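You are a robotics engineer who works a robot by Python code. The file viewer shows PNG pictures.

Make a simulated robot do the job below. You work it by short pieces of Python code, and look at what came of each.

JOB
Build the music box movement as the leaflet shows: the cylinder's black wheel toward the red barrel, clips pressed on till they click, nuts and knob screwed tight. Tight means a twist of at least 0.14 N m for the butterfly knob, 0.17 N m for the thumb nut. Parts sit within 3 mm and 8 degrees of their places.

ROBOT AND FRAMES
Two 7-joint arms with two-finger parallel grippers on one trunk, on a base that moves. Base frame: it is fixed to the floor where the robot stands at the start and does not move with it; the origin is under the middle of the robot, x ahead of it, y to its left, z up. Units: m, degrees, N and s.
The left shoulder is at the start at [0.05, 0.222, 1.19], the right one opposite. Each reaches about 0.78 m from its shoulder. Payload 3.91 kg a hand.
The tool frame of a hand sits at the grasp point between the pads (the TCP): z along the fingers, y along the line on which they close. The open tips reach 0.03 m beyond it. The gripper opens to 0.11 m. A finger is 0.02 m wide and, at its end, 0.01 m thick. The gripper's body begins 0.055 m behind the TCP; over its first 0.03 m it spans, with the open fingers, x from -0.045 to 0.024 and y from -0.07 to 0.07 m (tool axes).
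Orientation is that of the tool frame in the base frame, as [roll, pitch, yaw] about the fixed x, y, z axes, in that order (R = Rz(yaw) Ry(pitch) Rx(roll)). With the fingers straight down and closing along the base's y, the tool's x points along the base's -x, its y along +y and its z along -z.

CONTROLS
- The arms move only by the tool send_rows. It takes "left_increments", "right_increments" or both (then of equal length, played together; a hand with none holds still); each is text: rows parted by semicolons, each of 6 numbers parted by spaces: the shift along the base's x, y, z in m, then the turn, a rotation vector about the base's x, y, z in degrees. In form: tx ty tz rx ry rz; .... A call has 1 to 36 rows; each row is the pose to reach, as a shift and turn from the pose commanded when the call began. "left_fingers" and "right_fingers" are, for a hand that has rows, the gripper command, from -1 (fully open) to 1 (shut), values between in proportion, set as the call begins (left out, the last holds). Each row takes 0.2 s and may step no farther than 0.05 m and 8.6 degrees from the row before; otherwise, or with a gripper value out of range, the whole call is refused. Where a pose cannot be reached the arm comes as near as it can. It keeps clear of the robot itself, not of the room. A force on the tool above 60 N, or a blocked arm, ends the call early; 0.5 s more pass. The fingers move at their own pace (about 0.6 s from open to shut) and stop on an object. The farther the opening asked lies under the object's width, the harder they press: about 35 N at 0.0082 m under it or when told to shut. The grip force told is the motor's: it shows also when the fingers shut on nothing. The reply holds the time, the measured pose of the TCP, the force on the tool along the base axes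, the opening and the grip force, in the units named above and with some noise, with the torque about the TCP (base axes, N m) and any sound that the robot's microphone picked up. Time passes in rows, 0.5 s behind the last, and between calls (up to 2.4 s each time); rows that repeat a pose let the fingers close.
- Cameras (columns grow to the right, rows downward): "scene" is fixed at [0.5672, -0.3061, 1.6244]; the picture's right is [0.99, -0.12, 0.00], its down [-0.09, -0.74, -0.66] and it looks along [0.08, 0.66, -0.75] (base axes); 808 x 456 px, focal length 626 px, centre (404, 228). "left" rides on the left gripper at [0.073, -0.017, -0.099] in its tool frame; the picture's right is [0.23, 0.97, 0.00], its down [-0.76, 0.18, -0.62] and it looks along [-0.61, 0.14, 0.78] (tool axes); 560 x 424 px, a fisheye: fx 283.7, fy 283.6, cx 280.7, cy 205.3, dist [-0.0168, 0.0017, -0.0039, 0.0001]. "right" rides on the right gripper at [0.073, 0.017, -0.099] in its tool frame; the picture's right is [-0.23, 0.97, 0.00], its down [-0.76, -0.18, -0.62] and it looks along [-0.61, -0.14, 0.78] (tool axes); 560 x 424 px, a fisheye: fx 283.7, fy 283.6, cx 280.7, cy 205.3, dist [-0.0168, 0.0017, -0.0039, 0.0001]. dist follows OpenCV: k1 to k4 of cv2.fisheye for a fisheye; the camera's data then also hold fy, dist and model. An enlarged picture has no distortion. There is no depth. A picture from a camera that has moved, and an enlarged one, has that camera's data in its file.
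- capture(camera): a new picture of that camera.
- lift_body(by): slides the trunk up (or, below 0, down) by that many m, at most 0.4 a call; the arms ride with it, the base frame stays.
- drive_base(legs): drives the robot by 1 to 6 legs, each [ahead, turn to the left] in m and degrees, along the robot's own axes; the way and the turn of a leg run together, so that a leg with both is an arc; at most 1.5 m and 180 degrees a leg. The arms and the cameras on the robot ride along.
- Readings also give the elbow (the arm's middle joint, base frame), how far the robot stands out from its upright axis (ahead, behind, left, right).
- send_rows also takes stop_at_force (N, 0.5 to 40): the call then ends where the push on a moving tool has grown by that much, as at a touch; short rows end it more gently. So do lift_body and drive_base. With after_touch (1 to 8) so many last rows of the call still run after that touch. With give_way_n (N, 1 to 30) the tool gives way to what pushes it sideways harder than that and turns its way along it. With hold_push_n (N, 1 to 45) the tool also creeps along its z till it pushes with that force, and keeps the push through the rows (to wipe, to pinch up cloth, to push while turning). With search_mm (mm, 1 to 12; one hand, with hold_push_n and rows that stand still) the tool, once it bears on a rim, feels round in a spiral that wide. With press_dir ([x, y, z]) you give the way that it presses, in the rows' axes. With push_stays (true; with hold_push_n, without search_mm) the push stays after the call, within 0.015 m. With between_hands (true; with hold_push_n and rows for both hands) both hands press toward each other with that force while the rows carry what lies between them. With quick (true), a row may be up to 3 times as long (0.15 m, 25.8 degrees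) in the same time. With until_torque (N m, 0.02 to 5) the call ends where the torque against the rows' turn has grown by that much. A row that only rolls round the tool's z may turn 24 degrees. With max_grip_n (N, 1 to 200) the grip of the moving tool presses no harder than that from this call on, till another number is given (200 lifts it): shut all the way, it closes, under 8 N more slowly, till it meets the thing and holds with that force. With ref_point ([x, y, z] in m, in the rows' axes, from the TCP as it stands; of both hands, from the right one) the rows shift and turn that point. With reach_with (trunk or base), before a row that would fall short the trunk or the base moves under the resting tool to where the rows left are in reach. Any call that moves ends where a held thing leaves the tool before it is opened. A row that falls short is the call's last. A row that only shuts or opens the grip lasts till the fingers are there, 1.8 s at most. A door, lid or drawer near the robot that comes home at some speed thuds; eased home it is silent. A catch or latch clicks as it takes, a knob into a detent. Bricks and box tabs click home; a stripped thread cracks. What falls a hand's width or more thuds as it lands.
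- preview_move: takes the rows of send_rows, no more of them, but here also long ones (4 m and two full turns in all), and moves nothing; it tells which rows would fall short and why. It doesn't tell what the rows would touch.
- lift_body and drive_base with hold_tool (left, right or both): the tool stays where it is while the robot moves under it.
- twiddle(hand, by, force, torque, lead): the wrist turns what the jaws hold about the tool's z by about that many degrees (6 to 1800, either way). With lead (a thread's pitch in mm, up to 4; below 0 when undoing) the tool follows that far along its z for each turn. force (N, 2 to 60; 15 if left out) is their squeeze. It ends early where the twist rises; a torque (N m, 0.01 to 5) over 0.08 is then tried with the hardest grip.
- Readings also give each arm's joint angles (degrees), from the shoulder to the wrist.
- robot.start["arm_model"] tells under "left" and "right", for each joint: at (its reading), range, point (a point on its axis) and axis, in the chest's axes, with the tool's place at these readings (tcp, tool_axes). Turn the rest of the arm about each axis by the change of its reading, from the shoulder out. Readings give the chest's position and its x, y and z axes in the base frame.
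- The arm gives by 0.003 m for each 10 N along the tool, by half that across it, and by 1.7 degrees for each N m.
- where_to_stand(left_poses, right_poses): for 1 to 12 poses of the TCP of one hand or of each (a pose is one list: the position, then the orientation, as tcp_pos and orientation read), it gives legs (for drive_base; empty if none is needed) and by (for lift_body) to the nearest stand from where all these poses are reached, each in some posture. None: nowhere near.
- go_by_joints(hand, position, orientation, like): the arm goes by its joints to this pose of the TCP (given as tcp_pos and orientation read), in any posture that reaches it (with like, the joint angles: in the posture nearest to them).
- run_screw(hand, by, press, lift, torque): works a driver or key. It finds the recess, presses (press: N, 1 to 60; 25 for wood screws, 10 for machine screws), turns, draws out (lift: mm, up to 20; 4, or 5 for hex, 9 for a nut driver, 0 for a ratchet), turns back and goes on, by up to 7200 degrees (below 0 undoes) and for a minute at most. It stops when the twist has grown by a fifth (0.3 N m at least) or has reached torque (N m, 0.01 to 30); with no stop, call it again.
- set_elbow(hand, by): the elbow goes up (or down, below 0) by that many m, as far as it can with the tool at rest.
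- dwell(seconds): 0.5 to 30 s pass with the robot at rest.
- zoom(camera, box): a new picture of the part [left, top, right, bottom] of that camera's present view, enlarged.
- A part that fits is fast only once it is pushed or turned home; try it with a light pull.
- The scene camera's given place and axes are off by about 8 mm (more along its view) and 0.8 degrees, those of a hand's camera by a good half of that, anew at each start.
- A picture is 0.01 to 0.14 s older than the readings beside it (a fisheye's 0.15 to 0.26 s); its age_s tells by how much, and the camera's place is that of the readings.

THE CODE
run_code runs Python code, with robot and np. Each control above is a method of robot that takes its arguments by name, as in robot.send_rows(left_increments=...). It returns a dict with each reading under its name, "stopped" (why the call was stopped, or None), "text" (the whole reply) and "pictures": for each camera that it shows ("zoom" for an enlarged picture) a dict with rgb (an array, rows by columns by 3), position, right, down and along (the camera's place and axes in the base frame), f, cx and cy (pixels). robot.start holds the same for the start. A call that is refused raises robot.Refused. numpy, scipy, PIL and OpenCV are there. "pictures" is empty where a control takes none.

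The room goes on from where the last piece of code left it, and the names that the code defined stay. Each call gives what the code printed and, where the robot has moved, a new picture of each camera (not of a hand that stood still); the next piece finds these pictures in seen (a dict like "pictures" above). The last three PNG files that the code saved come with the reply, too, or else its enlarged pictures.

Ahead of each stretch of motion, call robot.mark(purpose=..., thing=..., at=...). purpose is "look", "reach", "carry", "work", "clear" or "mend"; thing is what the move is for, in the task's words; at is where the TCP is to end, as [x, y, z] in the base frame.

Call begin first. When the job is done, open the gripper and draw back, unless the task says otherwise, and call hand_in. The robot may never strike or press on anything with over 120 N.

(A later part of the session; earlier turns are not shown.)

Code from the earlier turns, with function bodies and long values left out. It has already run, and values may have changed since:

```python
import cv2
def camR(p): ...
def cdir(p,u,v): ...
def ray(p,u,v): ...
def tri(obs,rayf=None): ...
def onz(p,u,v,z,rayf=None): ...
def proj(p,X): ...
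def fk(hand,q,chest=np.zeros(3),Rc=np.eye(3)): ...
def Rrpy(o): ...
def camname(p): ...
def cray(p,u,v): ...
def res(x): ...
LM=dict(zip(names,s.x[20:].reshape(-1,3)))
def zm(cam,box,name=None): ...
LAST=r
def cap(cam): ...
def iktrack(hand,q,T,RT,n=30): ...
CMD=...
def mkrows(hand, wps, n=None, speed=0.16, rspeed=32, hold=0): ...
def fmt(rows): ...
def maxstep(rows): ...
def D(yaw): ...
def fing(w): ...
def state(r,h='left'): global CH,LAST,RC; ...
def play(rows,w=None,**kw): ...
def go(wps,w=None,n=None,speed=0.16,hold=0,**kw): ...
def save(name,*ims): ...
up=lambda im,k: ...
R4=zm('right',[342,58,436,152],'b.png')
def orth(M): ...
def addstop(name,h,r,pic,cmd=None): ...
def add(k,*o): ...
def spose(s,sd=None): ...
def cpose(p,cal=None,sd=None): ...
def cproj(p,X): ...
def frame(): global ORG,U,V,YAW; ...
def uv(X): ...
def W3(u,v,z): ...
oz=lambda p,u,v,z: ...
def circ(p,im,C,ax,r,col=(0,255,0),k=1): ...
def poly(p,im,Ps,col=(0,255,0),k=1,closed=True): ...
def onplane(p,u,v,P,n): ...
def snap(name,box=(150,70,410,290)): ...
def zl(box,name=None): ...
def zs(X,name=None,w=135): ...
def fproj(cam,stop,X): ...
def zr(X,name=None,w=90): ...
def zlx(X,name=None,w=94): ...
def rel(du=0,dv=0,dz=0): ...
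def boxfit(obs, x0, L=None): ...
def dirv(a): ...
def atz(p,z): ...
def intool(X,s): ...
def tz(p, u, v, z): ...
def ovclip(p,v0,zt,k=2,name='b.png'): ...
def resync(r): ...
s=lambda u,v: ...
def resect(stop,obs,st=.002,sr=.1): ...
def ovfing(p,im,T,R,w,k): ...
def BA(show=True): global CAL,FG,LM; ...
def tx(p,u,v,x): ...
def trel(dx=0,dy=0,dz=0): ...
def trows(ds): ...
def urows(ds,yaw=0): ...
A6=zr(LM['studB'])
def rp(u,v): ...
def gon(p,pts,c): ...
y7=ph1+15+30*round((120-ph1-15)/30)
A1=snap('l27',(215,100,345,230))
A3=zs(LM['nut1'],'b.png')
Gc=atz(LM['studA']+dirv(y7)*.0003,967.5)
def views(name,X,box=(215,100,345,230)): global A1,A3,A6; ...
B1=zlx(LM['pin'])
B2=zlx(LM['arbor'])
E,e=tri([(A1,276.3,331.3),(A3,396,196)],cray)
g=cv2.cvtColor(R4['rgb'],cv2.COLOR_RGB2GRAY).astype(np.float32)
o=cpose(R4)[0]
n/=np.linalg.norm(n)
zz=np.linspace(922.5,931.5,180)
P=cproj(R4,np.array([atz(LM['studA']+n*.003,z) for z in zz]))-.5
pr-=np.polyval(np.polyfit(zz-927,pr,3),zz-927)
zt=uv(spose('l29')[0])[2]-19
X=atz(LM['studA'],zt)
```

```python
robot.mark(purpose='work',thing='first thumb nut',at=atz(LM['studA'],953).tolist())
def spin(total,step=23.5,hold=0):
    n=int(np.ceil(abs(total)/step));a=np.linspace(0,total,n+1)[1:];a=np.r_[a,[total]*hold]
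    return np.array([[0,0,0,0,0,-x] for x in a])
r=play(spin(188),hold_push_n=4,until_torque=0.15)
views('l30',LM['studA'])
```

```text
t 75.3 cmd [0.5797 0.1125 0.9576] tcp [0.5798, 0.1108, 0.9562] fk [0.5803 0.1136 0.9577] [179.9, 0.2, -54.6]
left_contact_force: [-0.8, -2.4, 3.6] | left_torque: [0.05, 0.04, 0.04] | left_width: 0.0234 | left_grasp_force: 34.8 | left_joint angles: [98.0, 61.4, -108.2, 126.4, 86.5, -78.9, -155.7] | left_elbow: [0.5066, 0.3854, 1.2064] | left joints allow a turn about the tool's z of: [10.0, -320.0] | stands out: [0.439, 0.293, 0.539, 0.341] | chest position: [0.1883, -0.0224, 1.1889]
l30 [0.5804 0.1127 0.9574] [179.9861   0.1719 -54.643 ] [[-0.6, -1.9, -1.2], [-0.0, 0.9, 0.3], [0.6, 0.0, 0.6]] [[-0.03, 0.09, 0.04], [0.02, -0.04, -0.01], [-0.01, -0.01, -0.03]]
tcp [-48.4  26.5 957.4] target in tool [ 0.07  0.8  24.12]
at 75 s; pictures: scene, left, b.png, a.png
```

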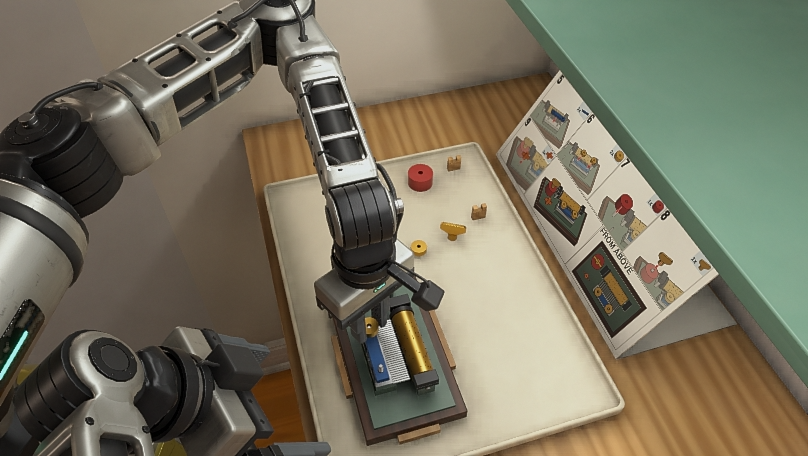

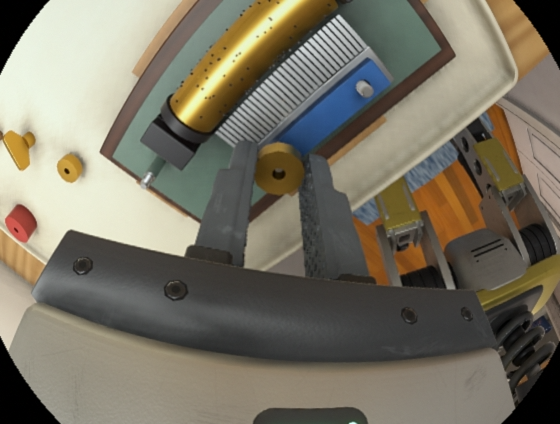

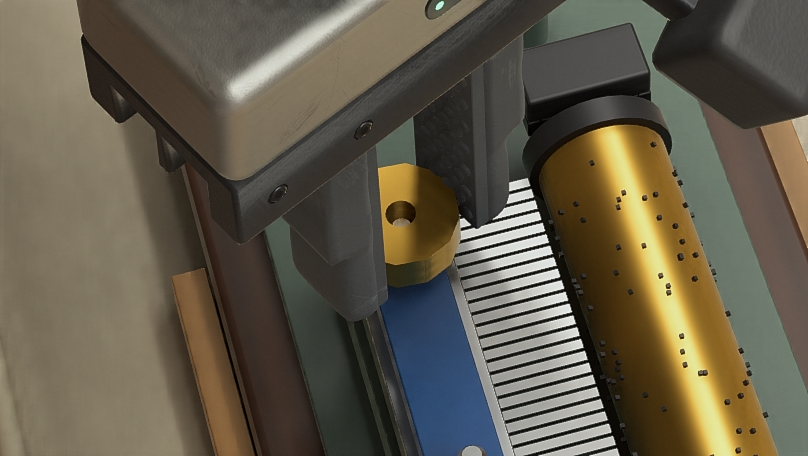

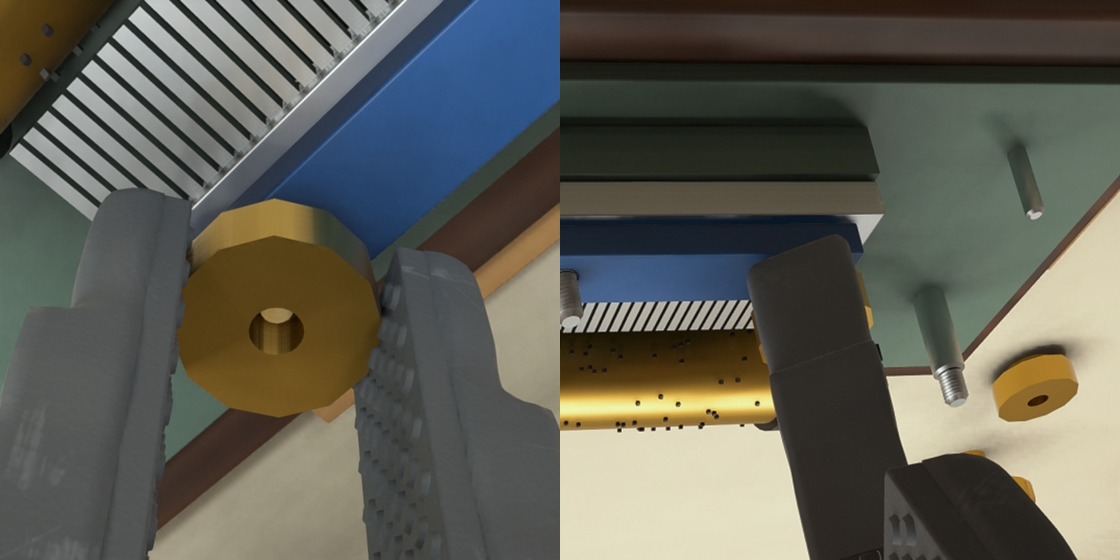

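```python
def tw(**kw):
    r=robot.twiddle(hand='left',**kw);resync(r);CMD['left'][1]=Rrpy(r['left_orientation']);state(r);return r
r=tw(by=1800,force=20,torque=0.25,lead=1.0)
views('l31',LM['studA'])
```

```text
t 120.0 cmd [0.5806 0.1127 0.9556] tcp [0.5806, 0.1123, 0.9552] fk [0.5805 0.1132 0.9559] [-179.6, -0.3, 114.2]
left_contact_force: [-0.2, 0.2, -0.1] | left_mean force: [0.12, 0.25, 0.04] | left_torque: [-0.01, -0.01, -0.01] | left_width: 0.0375 | left_grasp_force: 0.0 | left_joint angles: [51.0, 57.3, -54.3, 126.0, 75.0, -102.8, 9.2] | left_elbow: [0.4912, 0.3807, 1.0869] | stands out: [0.406, 0.293, 0.533, 0.34] | chest position: [0.1886, -0.022, 1.1888] | fingers rolled: 904.0 | strokes: 8 | stopped: the twist at the wrist rose to the torque asked for
l31 [0.5802 0.1125 0.9557] [-179.56     -0.2597  114.3019] [[0.4, -0.2, -0.5], [0.4, 0.7, 0.2], [-1.1, -1.2, 0.1]] [[0.05, -0.02, -0.1], [-0.04, 0.04, 0.03], [0.02, -0.05, 0.05]]
tcp [-48.6  26.3 955.7] target in tool [-0.15 -0.36 22.45]
at 120 s; pictures: scene, left, b.png, a.png
```

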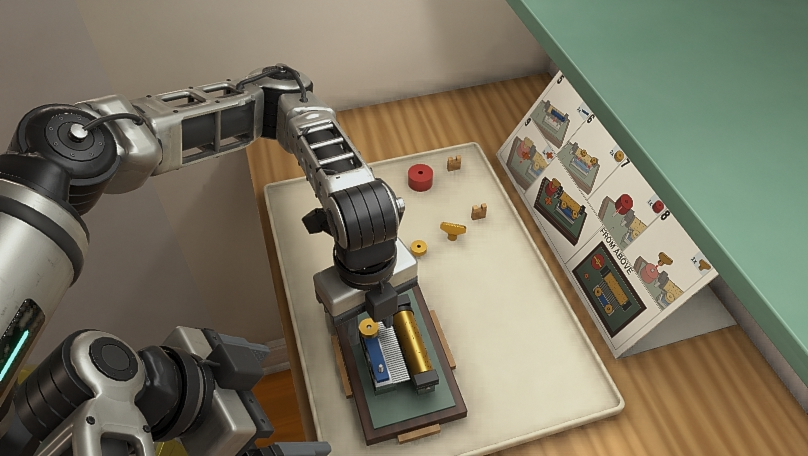

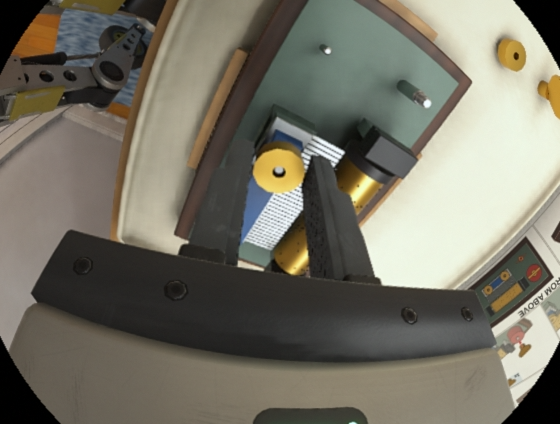

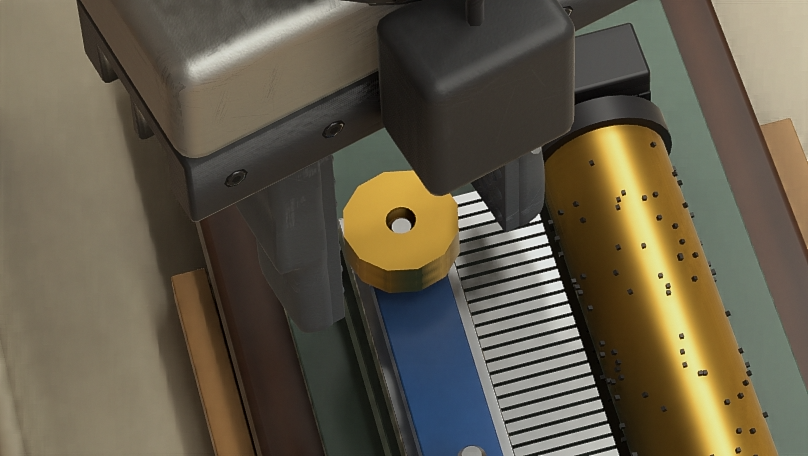

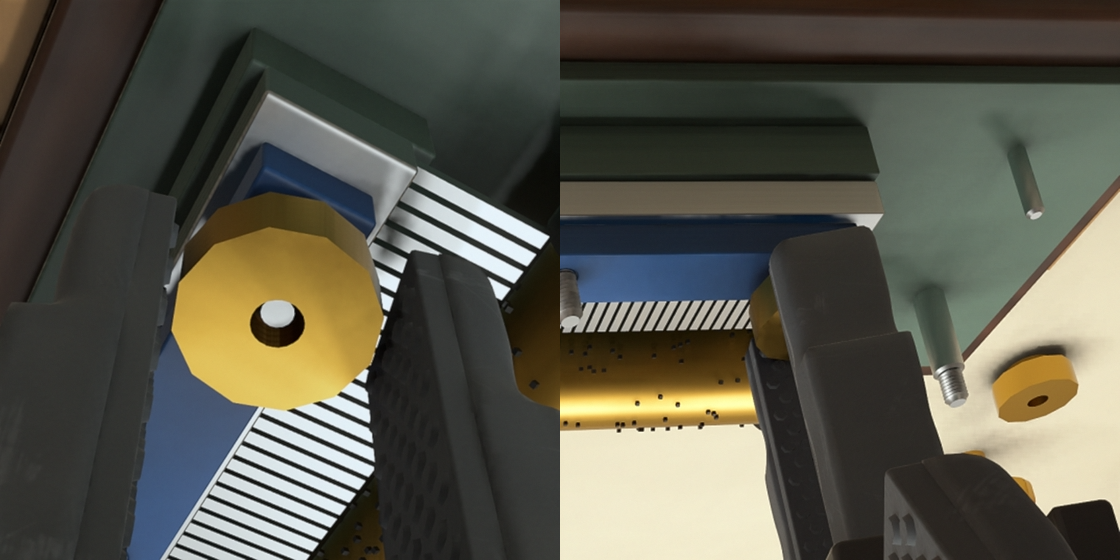

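```python
y8=129.8;G=atz(LM['nut2'],901.7)
robot.mark(purpose='reach',thing='second thumb nut',at=G.tolist())
r=go([(rel(0,0,20),115),(W3(8,100,980),122),(atz(G-V*.003,958),y8),(G,y8)],hold=2,speed=.17,w=0.036)
A1=snap('l32',(215,100,345,230));A6=zr(atz(LM['studA'],925),w=60);save('a.png',A1['rgb'],cv2.convertScaleAbs(A6['rgb'],alpha=1.4));print(uv(spose('l32')[0]),uv(G),intool(LM['nut2'],'l32'),cproj(A1,LM['nut2']))
A3=zs(LM['studA'],'b.png')
```

```text
t 122.5 cmd [0.6683 0.2761 0.9017] tcp [0.6662, 0.2749, 0.9014] fk [0.6672 0.2761 0.9009] [-179.8, 0.0, 129.7]
left_contact_force: [-0.9, 0.0, -0.3] | left_mean force: [0.2, 0.19, -0.62] | left_torque: [0.01, 0.0, -0.03] | left_width: 0.0375 | left_grasp_force: 0.1 | left_joint angles: [44.2, 75.0, -54.8, 101.8, 77.7, -83.1, -12.1] | left_elbow: [0.4311, 0.436, 1.1296] | left joints allow a turn about the tool's z of: [160.0, -180.0] | stands out: [0.444, 0.293, 0.569, 0.34] | chest position: [0.1886, -0.022, 1.1889]
l32 [0.6669 0.2754 0.901 ] [-179.7843   -0.0457  129.6735] [[-0.7, -0.5, 0.4], [0.3, 0.7, -0.2], [0.2, -0.9, -0.0]] [[-0.03, -0.04, 0.03], [0.02, 0.05, -0.02], [-0.01, -0.05, 0.02]]
[ 64.  172.6 901. ] [ 65.5 173.  901.7] [-0.39  1.52 17.8 ] [290.1217 340.3711]
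at 123 s; pictures: scene, left, a.png, b.png
```

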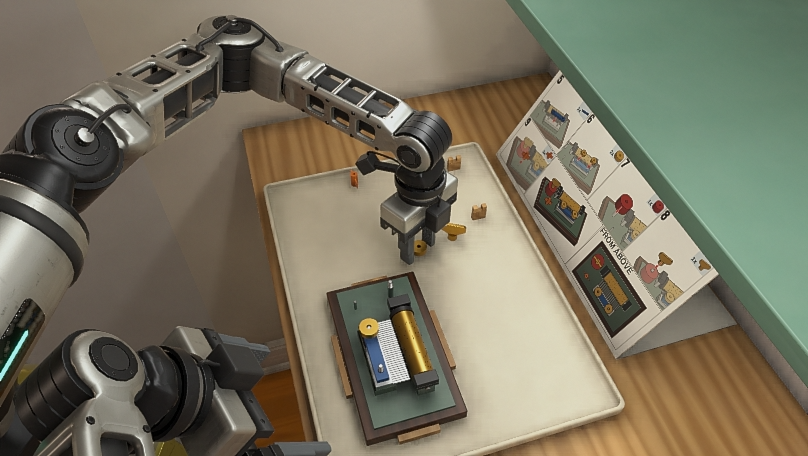

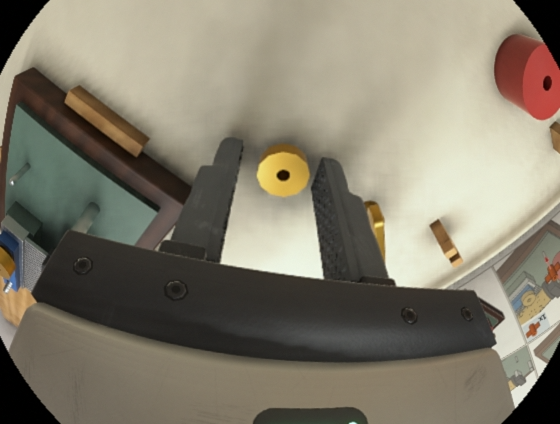

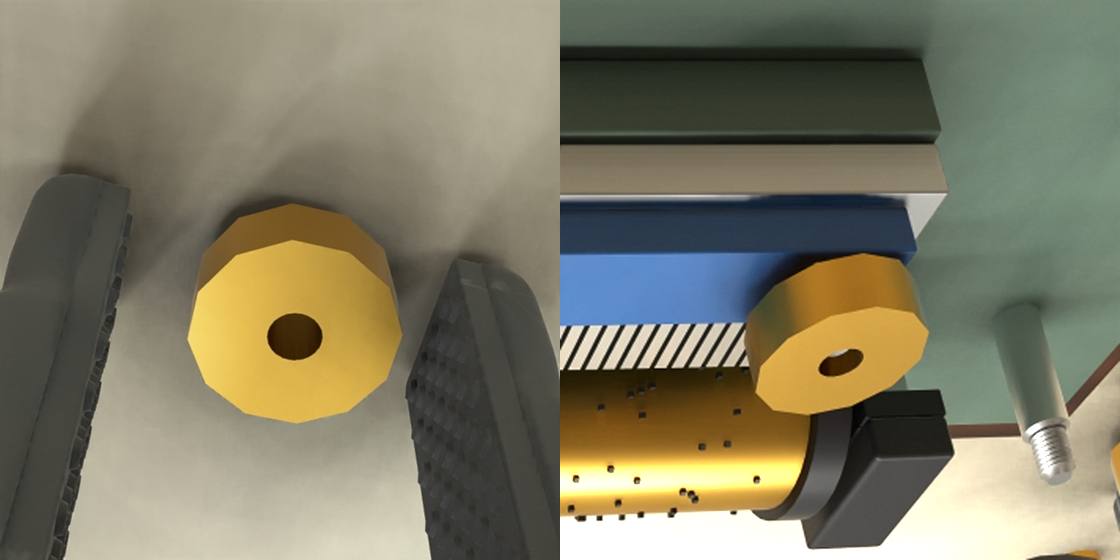

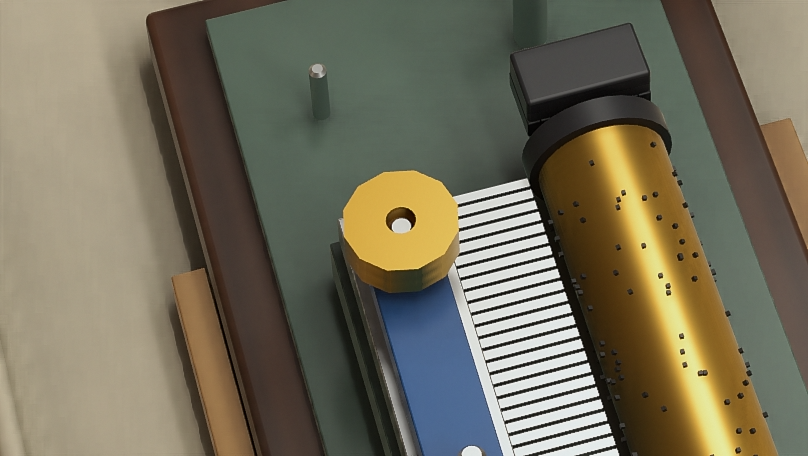

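```python
print(tz(A1,295,336.5,17.8),uv(onplane(A3,401,220.5,LM['studA'],V)))
resync(LAST)
r=play(np.zeros((1,6)),w=0)
Gc=atz(LM['studB'],966.5)
robot.mark(purpose='carry',thing='second thumb nut',at=atz(Gc,957).tolist())
r=go([(trel(0,0,52),y8),(W3(10,75,986),y8),(atz(Gc,980),y8),(Gc,y8)],hold=2,speed=.18)
views('l33',LM['studB']);B1=zlx(LM['studA']);B2=zlx(LM['arbor']);B3=zlx(LM['pin']);save('c.png',B1['rgb'],B2['rgb'],B3['rgb'])
zt=uv(spose('l33')[0])[2]-18.2;X=atz(LM['studB'],zt)
print(cproj(A1,X),cproj(A3,X),cproj(A6,X),cproj(B1,LM['studA']),cproj(B2,LM['arbor']),cproj(B3,LM['pin']))
```

```text
[ 0.26  1.95 17.8 ] [-49.1  26.2 935.7]
t 123.1 cmd [0.6667 0.2755 0.9011] tcp [0.6662, 0.2749, 0.9016] fk [0.6667 0.276  0.9012] [-179.8, 0.0, 129.7]
left_contact_force: [-0.6, -0.5, 0.5] | left_mean force: [0.5, -0.14, 0.34] | left_torque: [0.0, -0.02, 0.01] | left_width: 0.0234 | left_grasp_force: 35.1 | left_joint angles: [44.2, 75.1, -54.8, 101.9, 77.8, -83.1, -12.1] | left_elbow: [0.4307, 0.4317, 1.1296] | left joints allow a turn about the tool's z of: [160.0, -180.0] | stands out: [0.443, 0.293, 0.569, 0.34] | chest position: [0.1886, -0.0221, 1.1889]
t 125.8 cmd [0.5891 0.0568 0.9665] tcp [0.589, 0.0572, 0.9663] fk [0.5898 0.0589 0.9669] [-179.8, 0.0, 129.7]
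left_contact_force: [0.1, 0.1, -0.7] | left_mean force: [0.62, -0.02, -0.62] | left_torque: [-0.01, 0.02, 0.0] | left_width: 0.0234 | left_grasp_force: 35.2 | left_joint angles: [66.3, 48.8, -69.0, 120.8, 78.2, -100.0, 32.1] | left_elbow: [0.5333, 0.3358, 1.1082] | left joints allow a turn about the tool's z of: [200.0, -140.0] | stands out: [0.422, 0.293, 0.5, 0.34] | chest position: [0.1886, -0.022, 1.1885]
l33 [0.5895 0.0578 0.9666] [-179.7861   -0.0115  129.7261] [[-0.5, -0.6, -0.3], [0.4, 1.2, 0.4], [-0.2, -1.8, -0.5]] [[0.0, -0.02, -0.03], [0.03, -0.03, 0.04], [-0.07, 0.07, -0.05]]
tcp [-48.5 -29.2 966.6] target in tool [-0.48 -0.77 33.28]
[270.4275 335.3494] [404.939  191.0925] [272.4239 370.4301] [245.0313 318.1917] [192.2304 346.6589] [263.5774 143.5221]
at 126 s; pictures: scene, left, b.png, a.png, c.png
```

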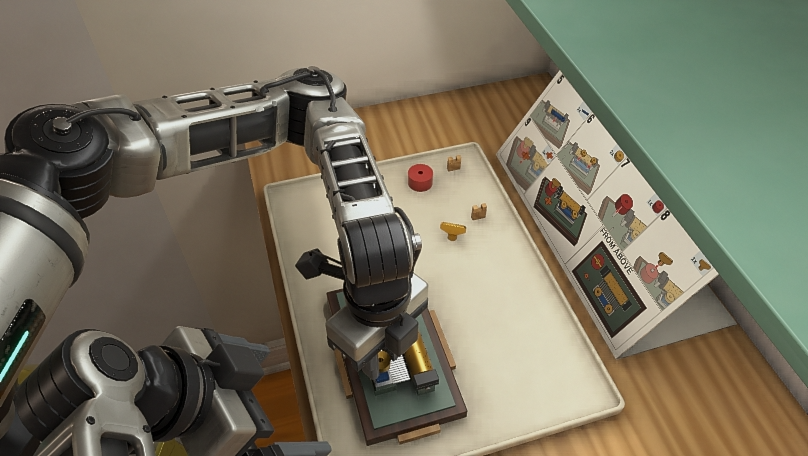

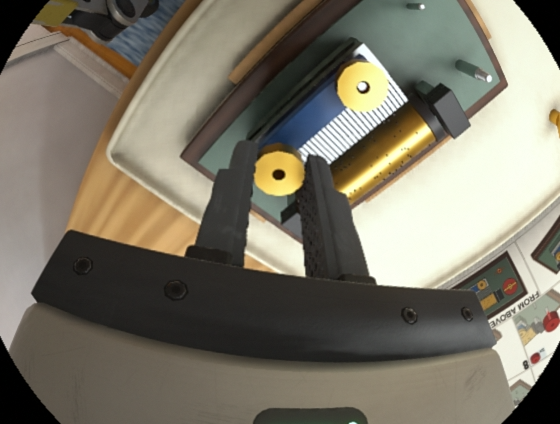

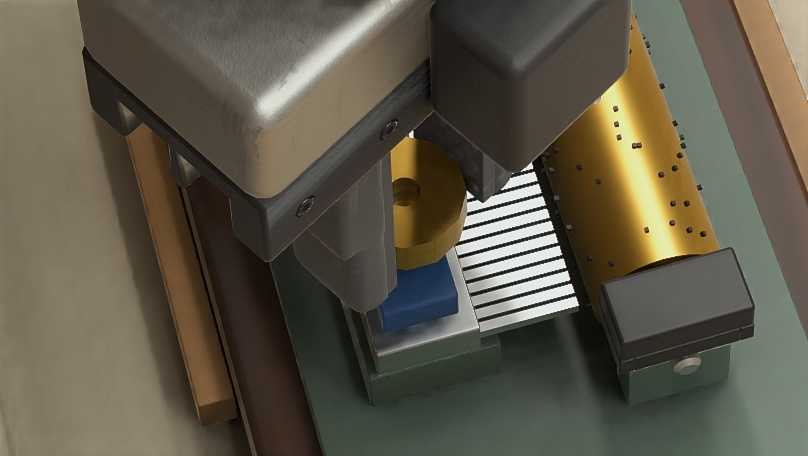

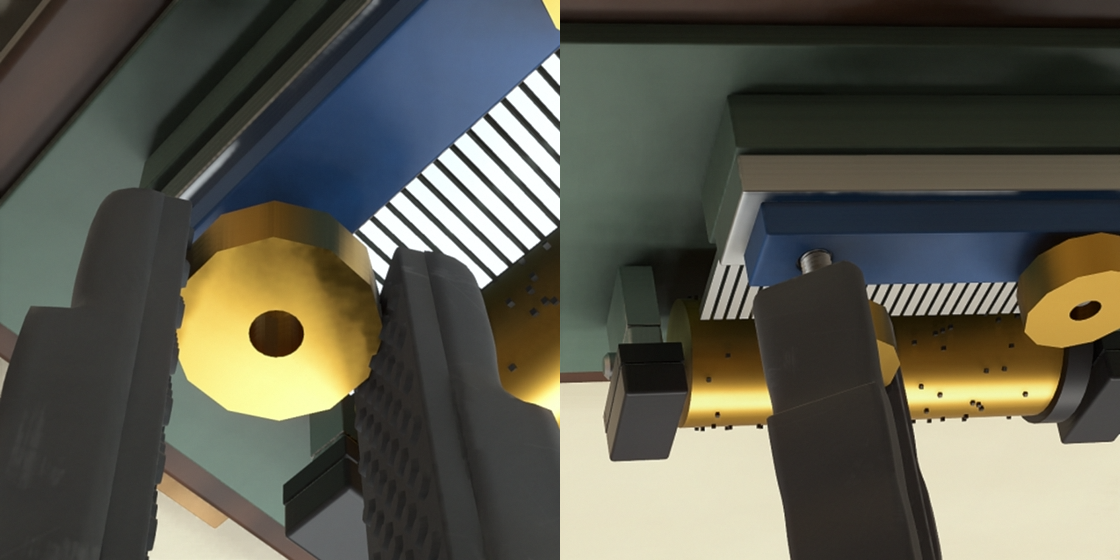

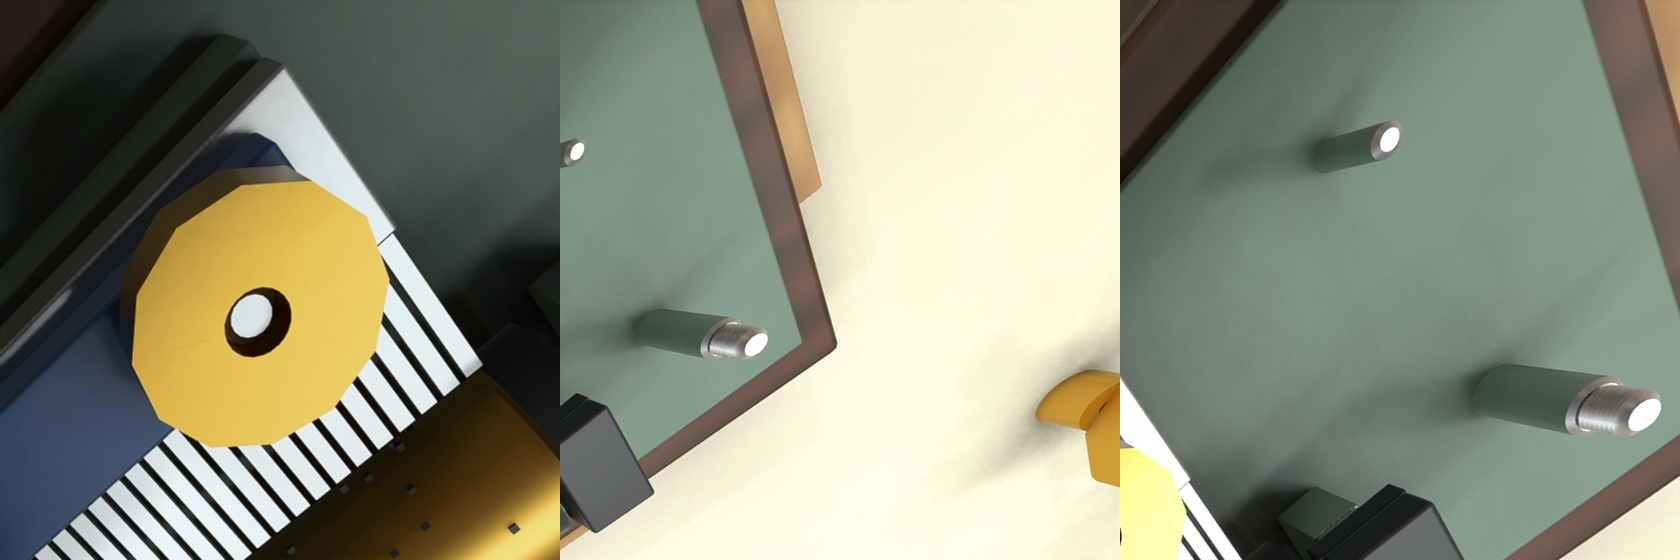

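```python
add('studA',(B1,251,316));add('arbor',(B2,196.5,343));add('pin',(B3,269.5,139.5))
rows=spin(-115,8);rows[:,2]=-.011
print(robot.preview_move(left_increments=fmt(rows))['text'])
r=play(urows([(0,0,-z) for z in (1.5,3,5,7,9,10.5)]),stop_at_force=3)
z=CMD['left'][0][2]
if z<0.9595:
    robot.mark(purpose='work',thing='second thumb nut',at=atz(LM['studB'],954).tolist())
    r=play(spin(188),hold_push_n=4,until_torque=0.15)
views('l34',LM['studB'])
```

```text
every row is in reach
STOPPED stopped in row 4 (left hand): the force on the tool changed by as much as was asked; the commanded pose now lies on the row's line, as far along as the tool got
t 127.1 cmd [0.5899 0.0576 0.9637] tcp [0.5896, 0.0568, 0.9632] fk [0.5902 0.0584 0.9641] [-179.8, 0.0, 129.7]
left_contact_force: [0.5, -0.4, 0.5] | left_torque: [0.02, 0.02, 0.01] | left_width: 0.0234 | left_grasp_force: 35.3 | left_joint angles: [66.0, 48.7, -69.2, 120.6, 77.8, -99.7, 31.9] | left_elbow: [0.5319, 0.3351, 1.1102] | left joints allow a turn about the tool's z of: [200.0, -140.0] | stands out: [0.422, 0.293, 0.5, 0.34] | chest position: [0.1886, -0.022, 1.1885] | stopped in row 4 (left hand): the force on the tool changed by as much as was asked; the commanded pose now lies on the row's line, as far along as the tool got
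l34 [0.5898 0.0577 0.964 ] [-179.8026   -0.0458  129.6869] [[-0.2, -0.9, -0.8], [0.4, 0.7, 0.2], [-0.5, -0.5, 0.4]] [[-0.04, -0.03, 0.01], [-0.02, -0.01, -0.01], [0.08, 0.06, 0.0]]
tcp [-48.2 -29.3 964. ] target in tool [-0.24 -1.   30.68]
at 127 s; pictures: scene, b.png, a.png
```

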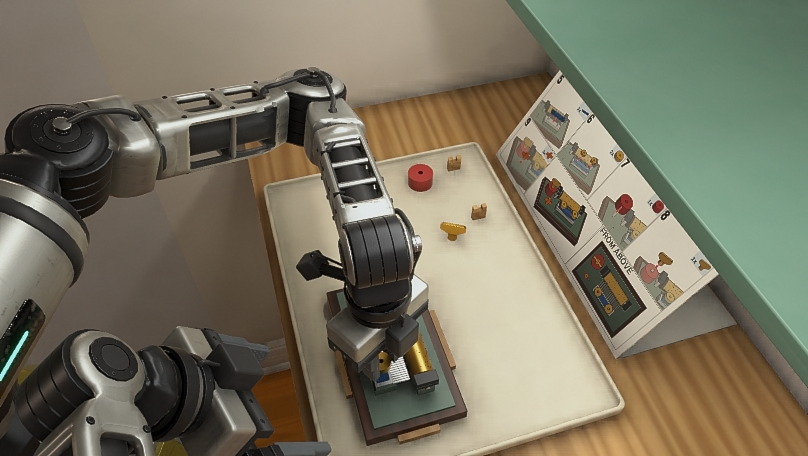

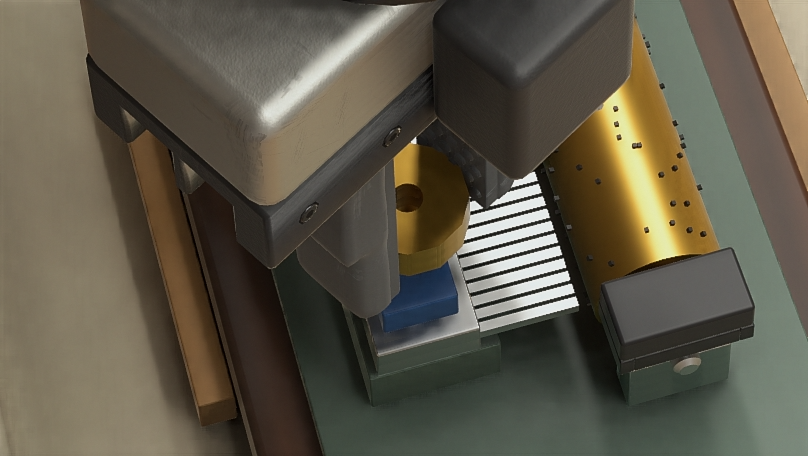

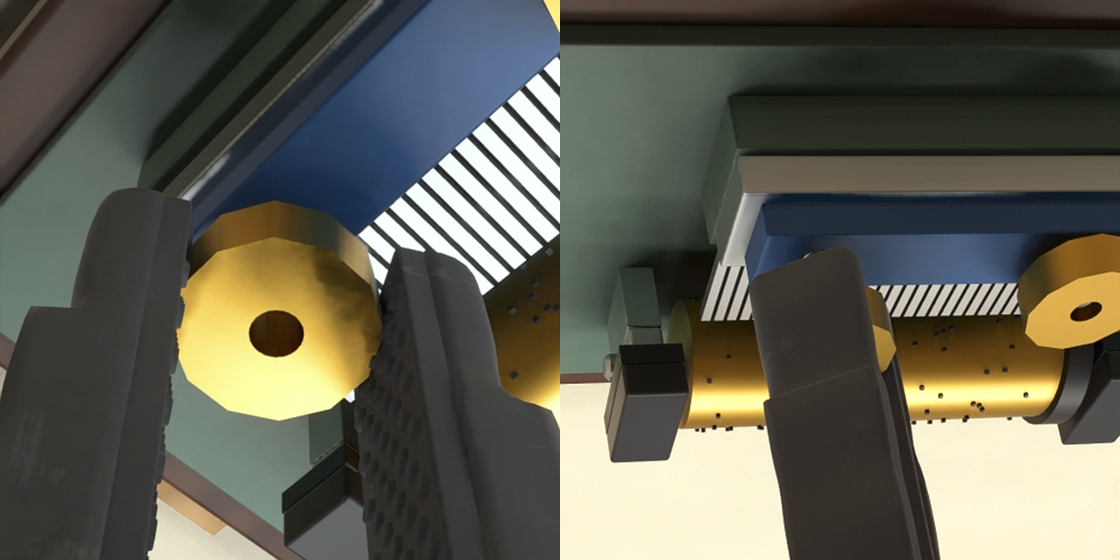

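```python
zt=uv(spose('l34')[0])[2]-18.3;X=atz(LM['studB'],zt);print(cproj(A3,X),uv(oz(A3,408,198,zt/1000)))
r=play(urows([(-.7,0,-z) for z in (0,1,2.5,4.5,6.5,8)]),stop_at_force=5)
z=CMD['left'][0][2]
if z<0.9595:
    robot.mark(purpose='work',thing='second thumb nut',at=atz(LM['studB'],954).tolist())
    r=play(spin(188),hold_push_n=4,until_torque=0.15)
views('l35',LM['studB'])
```

```text
[405.2504 197.6757] [-48.5 -30.3 945.7]
STOPPED stopped in row 6 (left hand): the force on the tool changed by as much as was asked; the commanded pose now lies on the row's line, as far along as the tool got
t 129.0 cmd [0.5891 0.0575 0.9579] tcp [0.5887, 0.0567, 0.9581] fk [0.5896 0.0583 0.9576] [-179.7, -0.2, 129.7]
left_contact_force: [-0.5, 0.5, 0.5] | left_torque: [0.0, 0.02, 0.03] | left_width: 0.0234 | left_grasp_force: 35.1 | left_joint angles: [65.3, 48.6, -69.7, 120.3, 77.1, -99.2, 31.7] | left_elbow: [0.5338, 0.337, 1.1051] | left joints allow a turn about the tool's z of: [200.0, -140.0] | stands out: [0.422, 0.293, 0.5, 0.34] | chest position: [0.1886, -0.022, 1.1885] | stopped in row 6 (left hand): the force on the tool changed by as much as was asked; the commanded pose now lies on the row's line, as far along as the tool got
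t 131.3 cmd [0.5891 0.0575 0.9579] tcp [0.5893, 0.0564, 0.9574] fk [0.5887 0.0567 0.9577] [-179.9, 0.2, -58.3]
left_contact_force: [-2.9, 4.2, 4.8] | left_torque: [0.23, 0.0, 0.03] | left_width: 0.0234 | left_grasp_force: 34.9 | left_joint angles: [71.8, 49.8, -77.6, 120.5, 79.1, -94.6, -155.1] | left_elbow: [0.5352, 0.3375, 1.1287] | left joints allow a turn about the tool's z of: [10.0, -330.0] | stands out: [0.459, 0.293, 0.501, 0.34] | chest position: [0.1874, -0.0233, 1.1895]
l35 [0.5886 0.0564 0.9574] [-179.9033    0.1246  -58.31  ] [[0.7, -0.0, -0.0], [0.0, 0.3, 0.2], [-0.7, -0.6, -0.5]] [[0.07, 0.04, 0.01], [-0.01, -0.01, -0.01], [-0.04, -0.02, 0.02]]
tcp [-49.5 -30.4 957.4] target in tool [-0.05 -0.57 24.15]
at 131 s; pictures: scene, left, b.png, a.png
```

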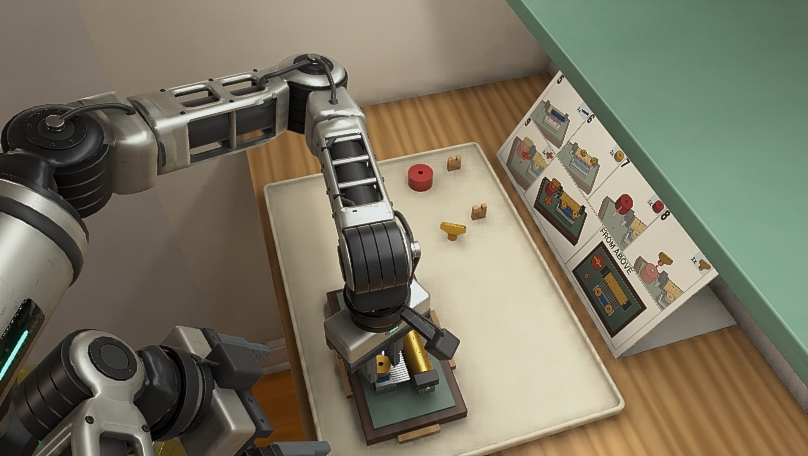

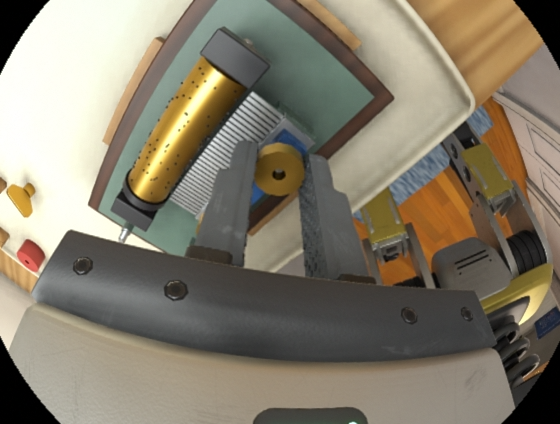

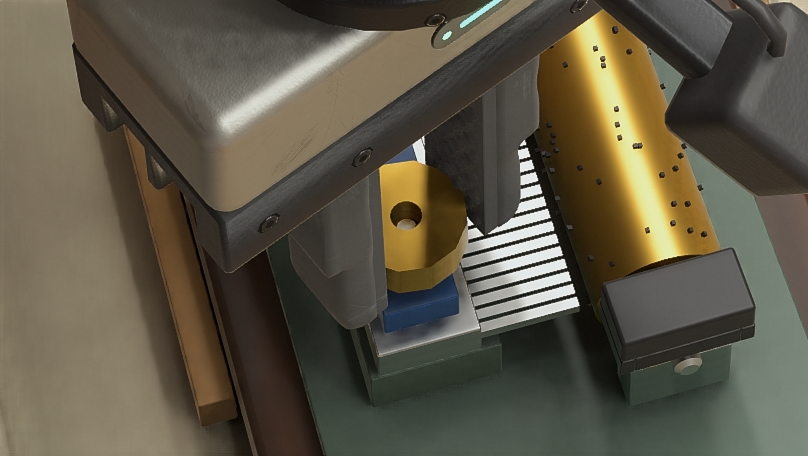

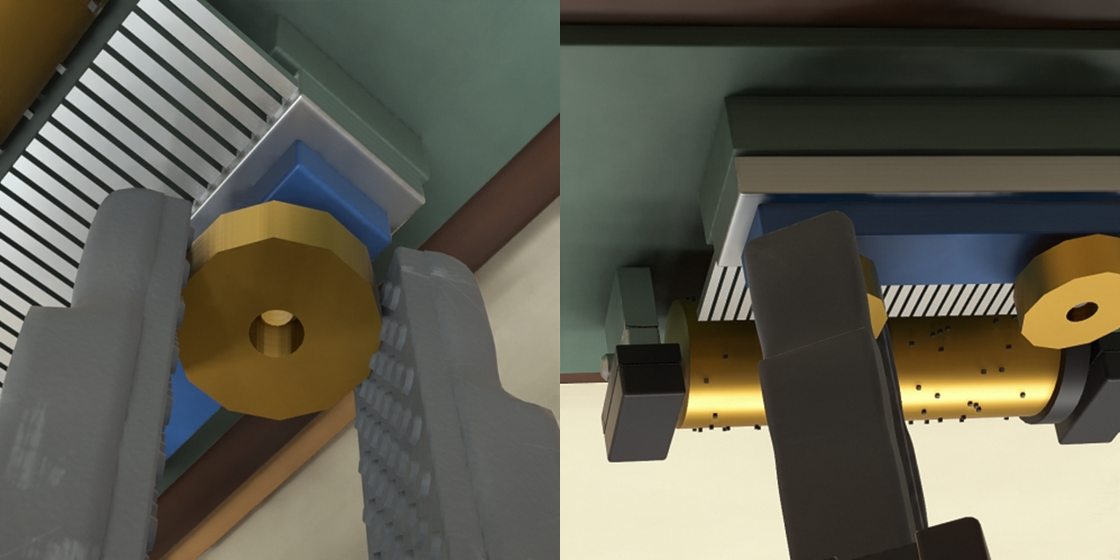

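```python
r=tw(by=1800,force=20,torque=0.25,lead=1.0)
views('l36',LM['studB'])
```

```text
t 176.9 cmd [0.5889 0.0569 0.9541] tcp [0.5889, 0.0569, 0.9547] fk [0.589  0.0569 0.9534] [179.6, 0.5, 109.3]
left_contact_force: [-0.2, 0.0, 0.6] | left_mean force: [0.32, 0.17, -0.12] | left_torque: [-0.02, 0.06, -0.01] | left_width: 0.0376 | left_grasp_force: 0.1 | left_joint angles: [50.9, 43.8, -53.3, 121.0, 69.0, -108.9, 8.1] | left_elbow: [0.5147, 0.3203, 1.0536] | stands out: [0.428, 0.293, 0.487, 0.34] | chest position: [0.1881, -0.0232, 1.1876] | fingers rolled: 912.0 | strokes: 8 | stopped: the twist at the wrist rose to the torque asked for
l36 [0.5892 0.0564 0.9541] [179.6279   0.5331 109.3383] [[-0.3, 0.5, 0.6], [-0.2, 0.5, -0.7], [0.6, -1.5, 0.8]] [[0.04, -0.02, -0.04], [-0.02, 0.05, 0.02], [0.01, -0.07, 0.0]]
tcp [-49.  -30.4 954.1] target in tool [ 0.59 -0.05 20.82]
at 177 s; pictures: scene, left, b.png, a.png
```

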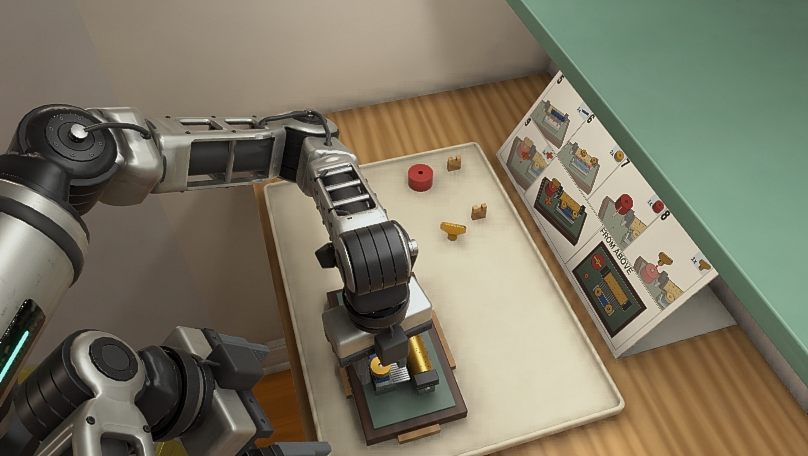

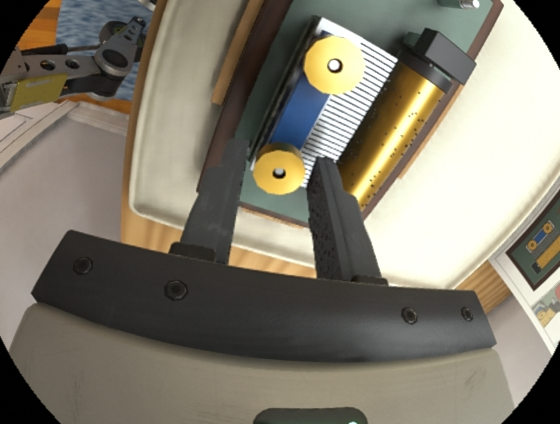

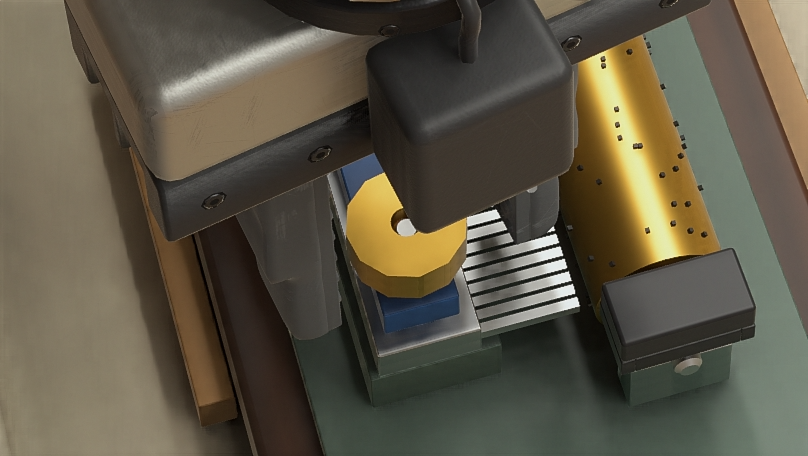

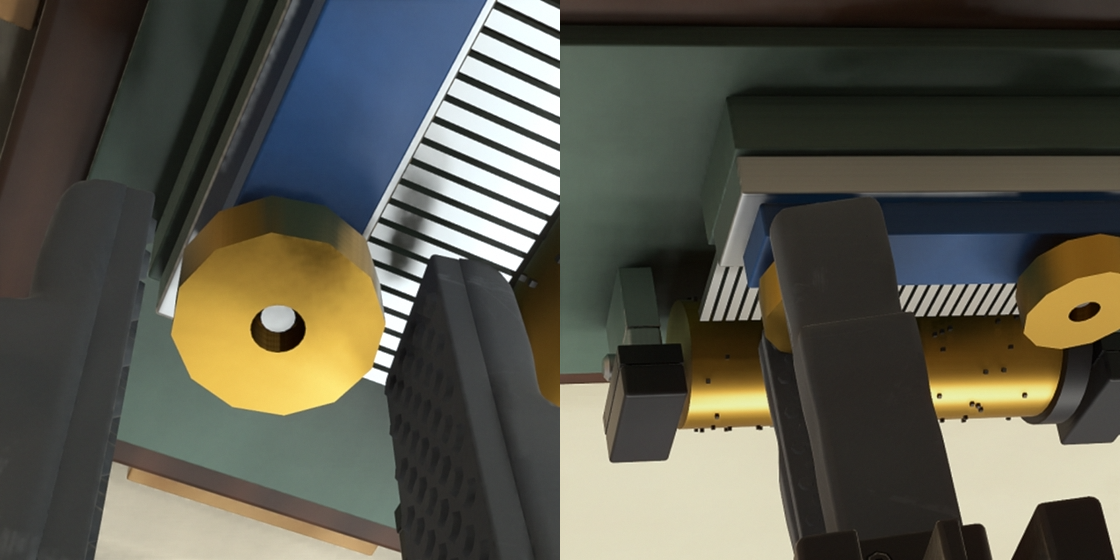

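```python
y9=105;G=atz(LM['barrel'],907.5)
print(iktrack('left',LAST['left_joint angles'],G,D(y9)))
robot.mark(purpose='reach',thing='red barrel',at=G.tolist())
r=go([(rel(0,0,24),109),(W3(20,130,988),107),(atz(G-V*.004,965),y9),(G,y9)],hold=1,speed=.2,w=0.055)
A1=snap('l37',(200,95,360,255));A6=zr(W3(-49,-2,925),w=90);save('a.png',A1['rgb'],cv2.convertScaleAbs(A6['rgb'],alpha=1.4));print(uv(spose('l37')[0]),uv(G),intool(LM['barrel'],'l37'),cproj(A1,LM['barrel']))
A3=zs(W3(-20,70,920),'b.png');print([(k,cproj(A3,LM[k]).round(1)) for k in ('arbor','pin','studA','pl1','pl2')])
```

```text
(array([ 36.0333,  80.8597, -44.6174,  79.2971,  84.1911, -80.5938, -65.0663]), array([0.4088, 0.4509, 1.1465]), np.float64(2.3244504980691755e-13))
Traceback (most recent call last):
  File "code77", line 5, in <module>
    r=go([(rel(0,0,24),109),(W3(20,130,988),107),(atz(G-V*.004,965),y9),(G,y9)],hold=1,speed=.2,w=0.055)
  File "code18", line 21, in go
    return play(mkrows('left',[(p,D(y) if np.isscalar(y) else y) for p,y in wps],n=n,speed=speed,hold=hold),w,**kw)
  File "code18", line 14, in play
    r=robot.send_rows(left_increments=fmt(rows),**kw)
Refused: row 5 steps farther than a row can; nothing moved
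at 177 s; pictures: scene
```

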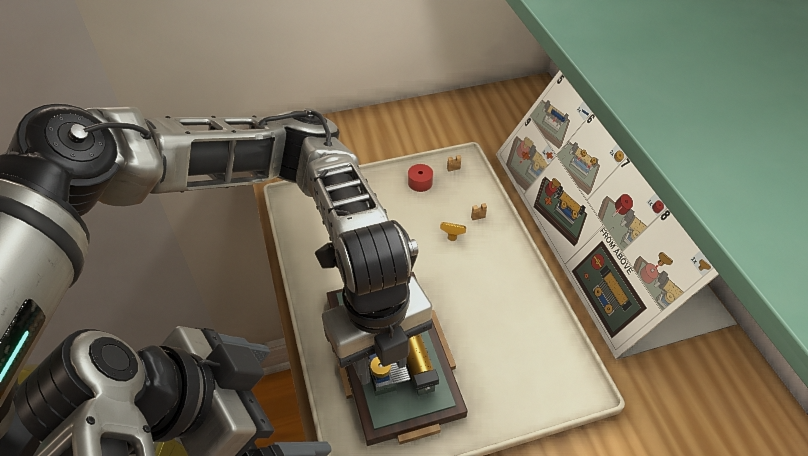

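```python
def go(wps,w=None,n=None,speed=0.16,hold=0,**kw):
    wp=[(p,D(y) if np.isscalar(y) else y) for p,y in wps];rows=mkrows('left',wp,n=n,speed=speed,hold=hold)
    while maxstep(rows)[0]>.047 or maxstep(rows)[1]>8.4: rows=mkrows('left',wp,n=len(rows)-hold+1,speed=speed,hold=hold)
    return play(rows,w,**kw)
r=go([(rel(0,0,24),109),(W3(20,130,988),107),(atz(G-V*.004,965),y9),(G,y9)],hold=1,speed=.18,w=0.055)
A1=snap('l37',(200,95,360,255));A6=zr(W3(-49,-2,925),w=90);save('a.png',A1['rgb'],cv2.convertScaleAbs(A6['rgb'],alpha=1.4));print(uv(spose('l37')[0]),uv(G),intool(LM['barrel'],'l37'),cproj(A1,LM['barrel']))
A3=zs(W3(-20,70,920),'b.png');print([(k,cproj(A3,LM[k]).round(1)) for k in ('arbor','pin','studA','pl1','pl2')])
```

```text
t 180.4 cmd [0.6917 0.4216 0.9075] tcp [0.6927, 0.4212, 0.9072] fk [0.6927 0.4221 0.9074] [179.9, -0.1, 105.0]
left_contact_force: [0.5, 0.6, 0.1] | left_torque: [0.0, 0.03, 0.01] | left_width: 0.055 | left_grasp_force: 0.1 | left_joint angles: [45.9, 81.9, -56.6, 79.1, 86.2, -78.7, -65.0] | left_elbow: [0.4112, 0.452, 1.155] | left joints allow a turn about the tool's z of: [100.0, -230.0] | stands out: [0.441, 0.293, 0.636, 0.34] | chest position: [0.1882, -0.0232, 1.1876]
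l37 [0.6927 0.4215 0.9074] [179.8958  -0.1093 104.9729] [[0.0, -0.3, -0.2], [0.1, 0.6, -0.0], [-0.2, -1.0, 0.2]] [[-0.01, 0.0, 0.03], [0.01, 0.0, -0.03], [-0.02, -0.0, 0.03]]
[113.6 312.4 907.4] [112.7 312.6 907.5] [ 0.32 -0.93 13.22] [272.6894 307.309 ]
[('arbor', array([450.7, 116.4])), ('pin', array([241.9, 233.6])), ('studA', array([324.6, 389.3])), ('pl1', array([130.8, 185.1])), ('pl2', array([549.4,  83.8]))]
at 180 s; pictures: scene, left, a.png, b.png
```

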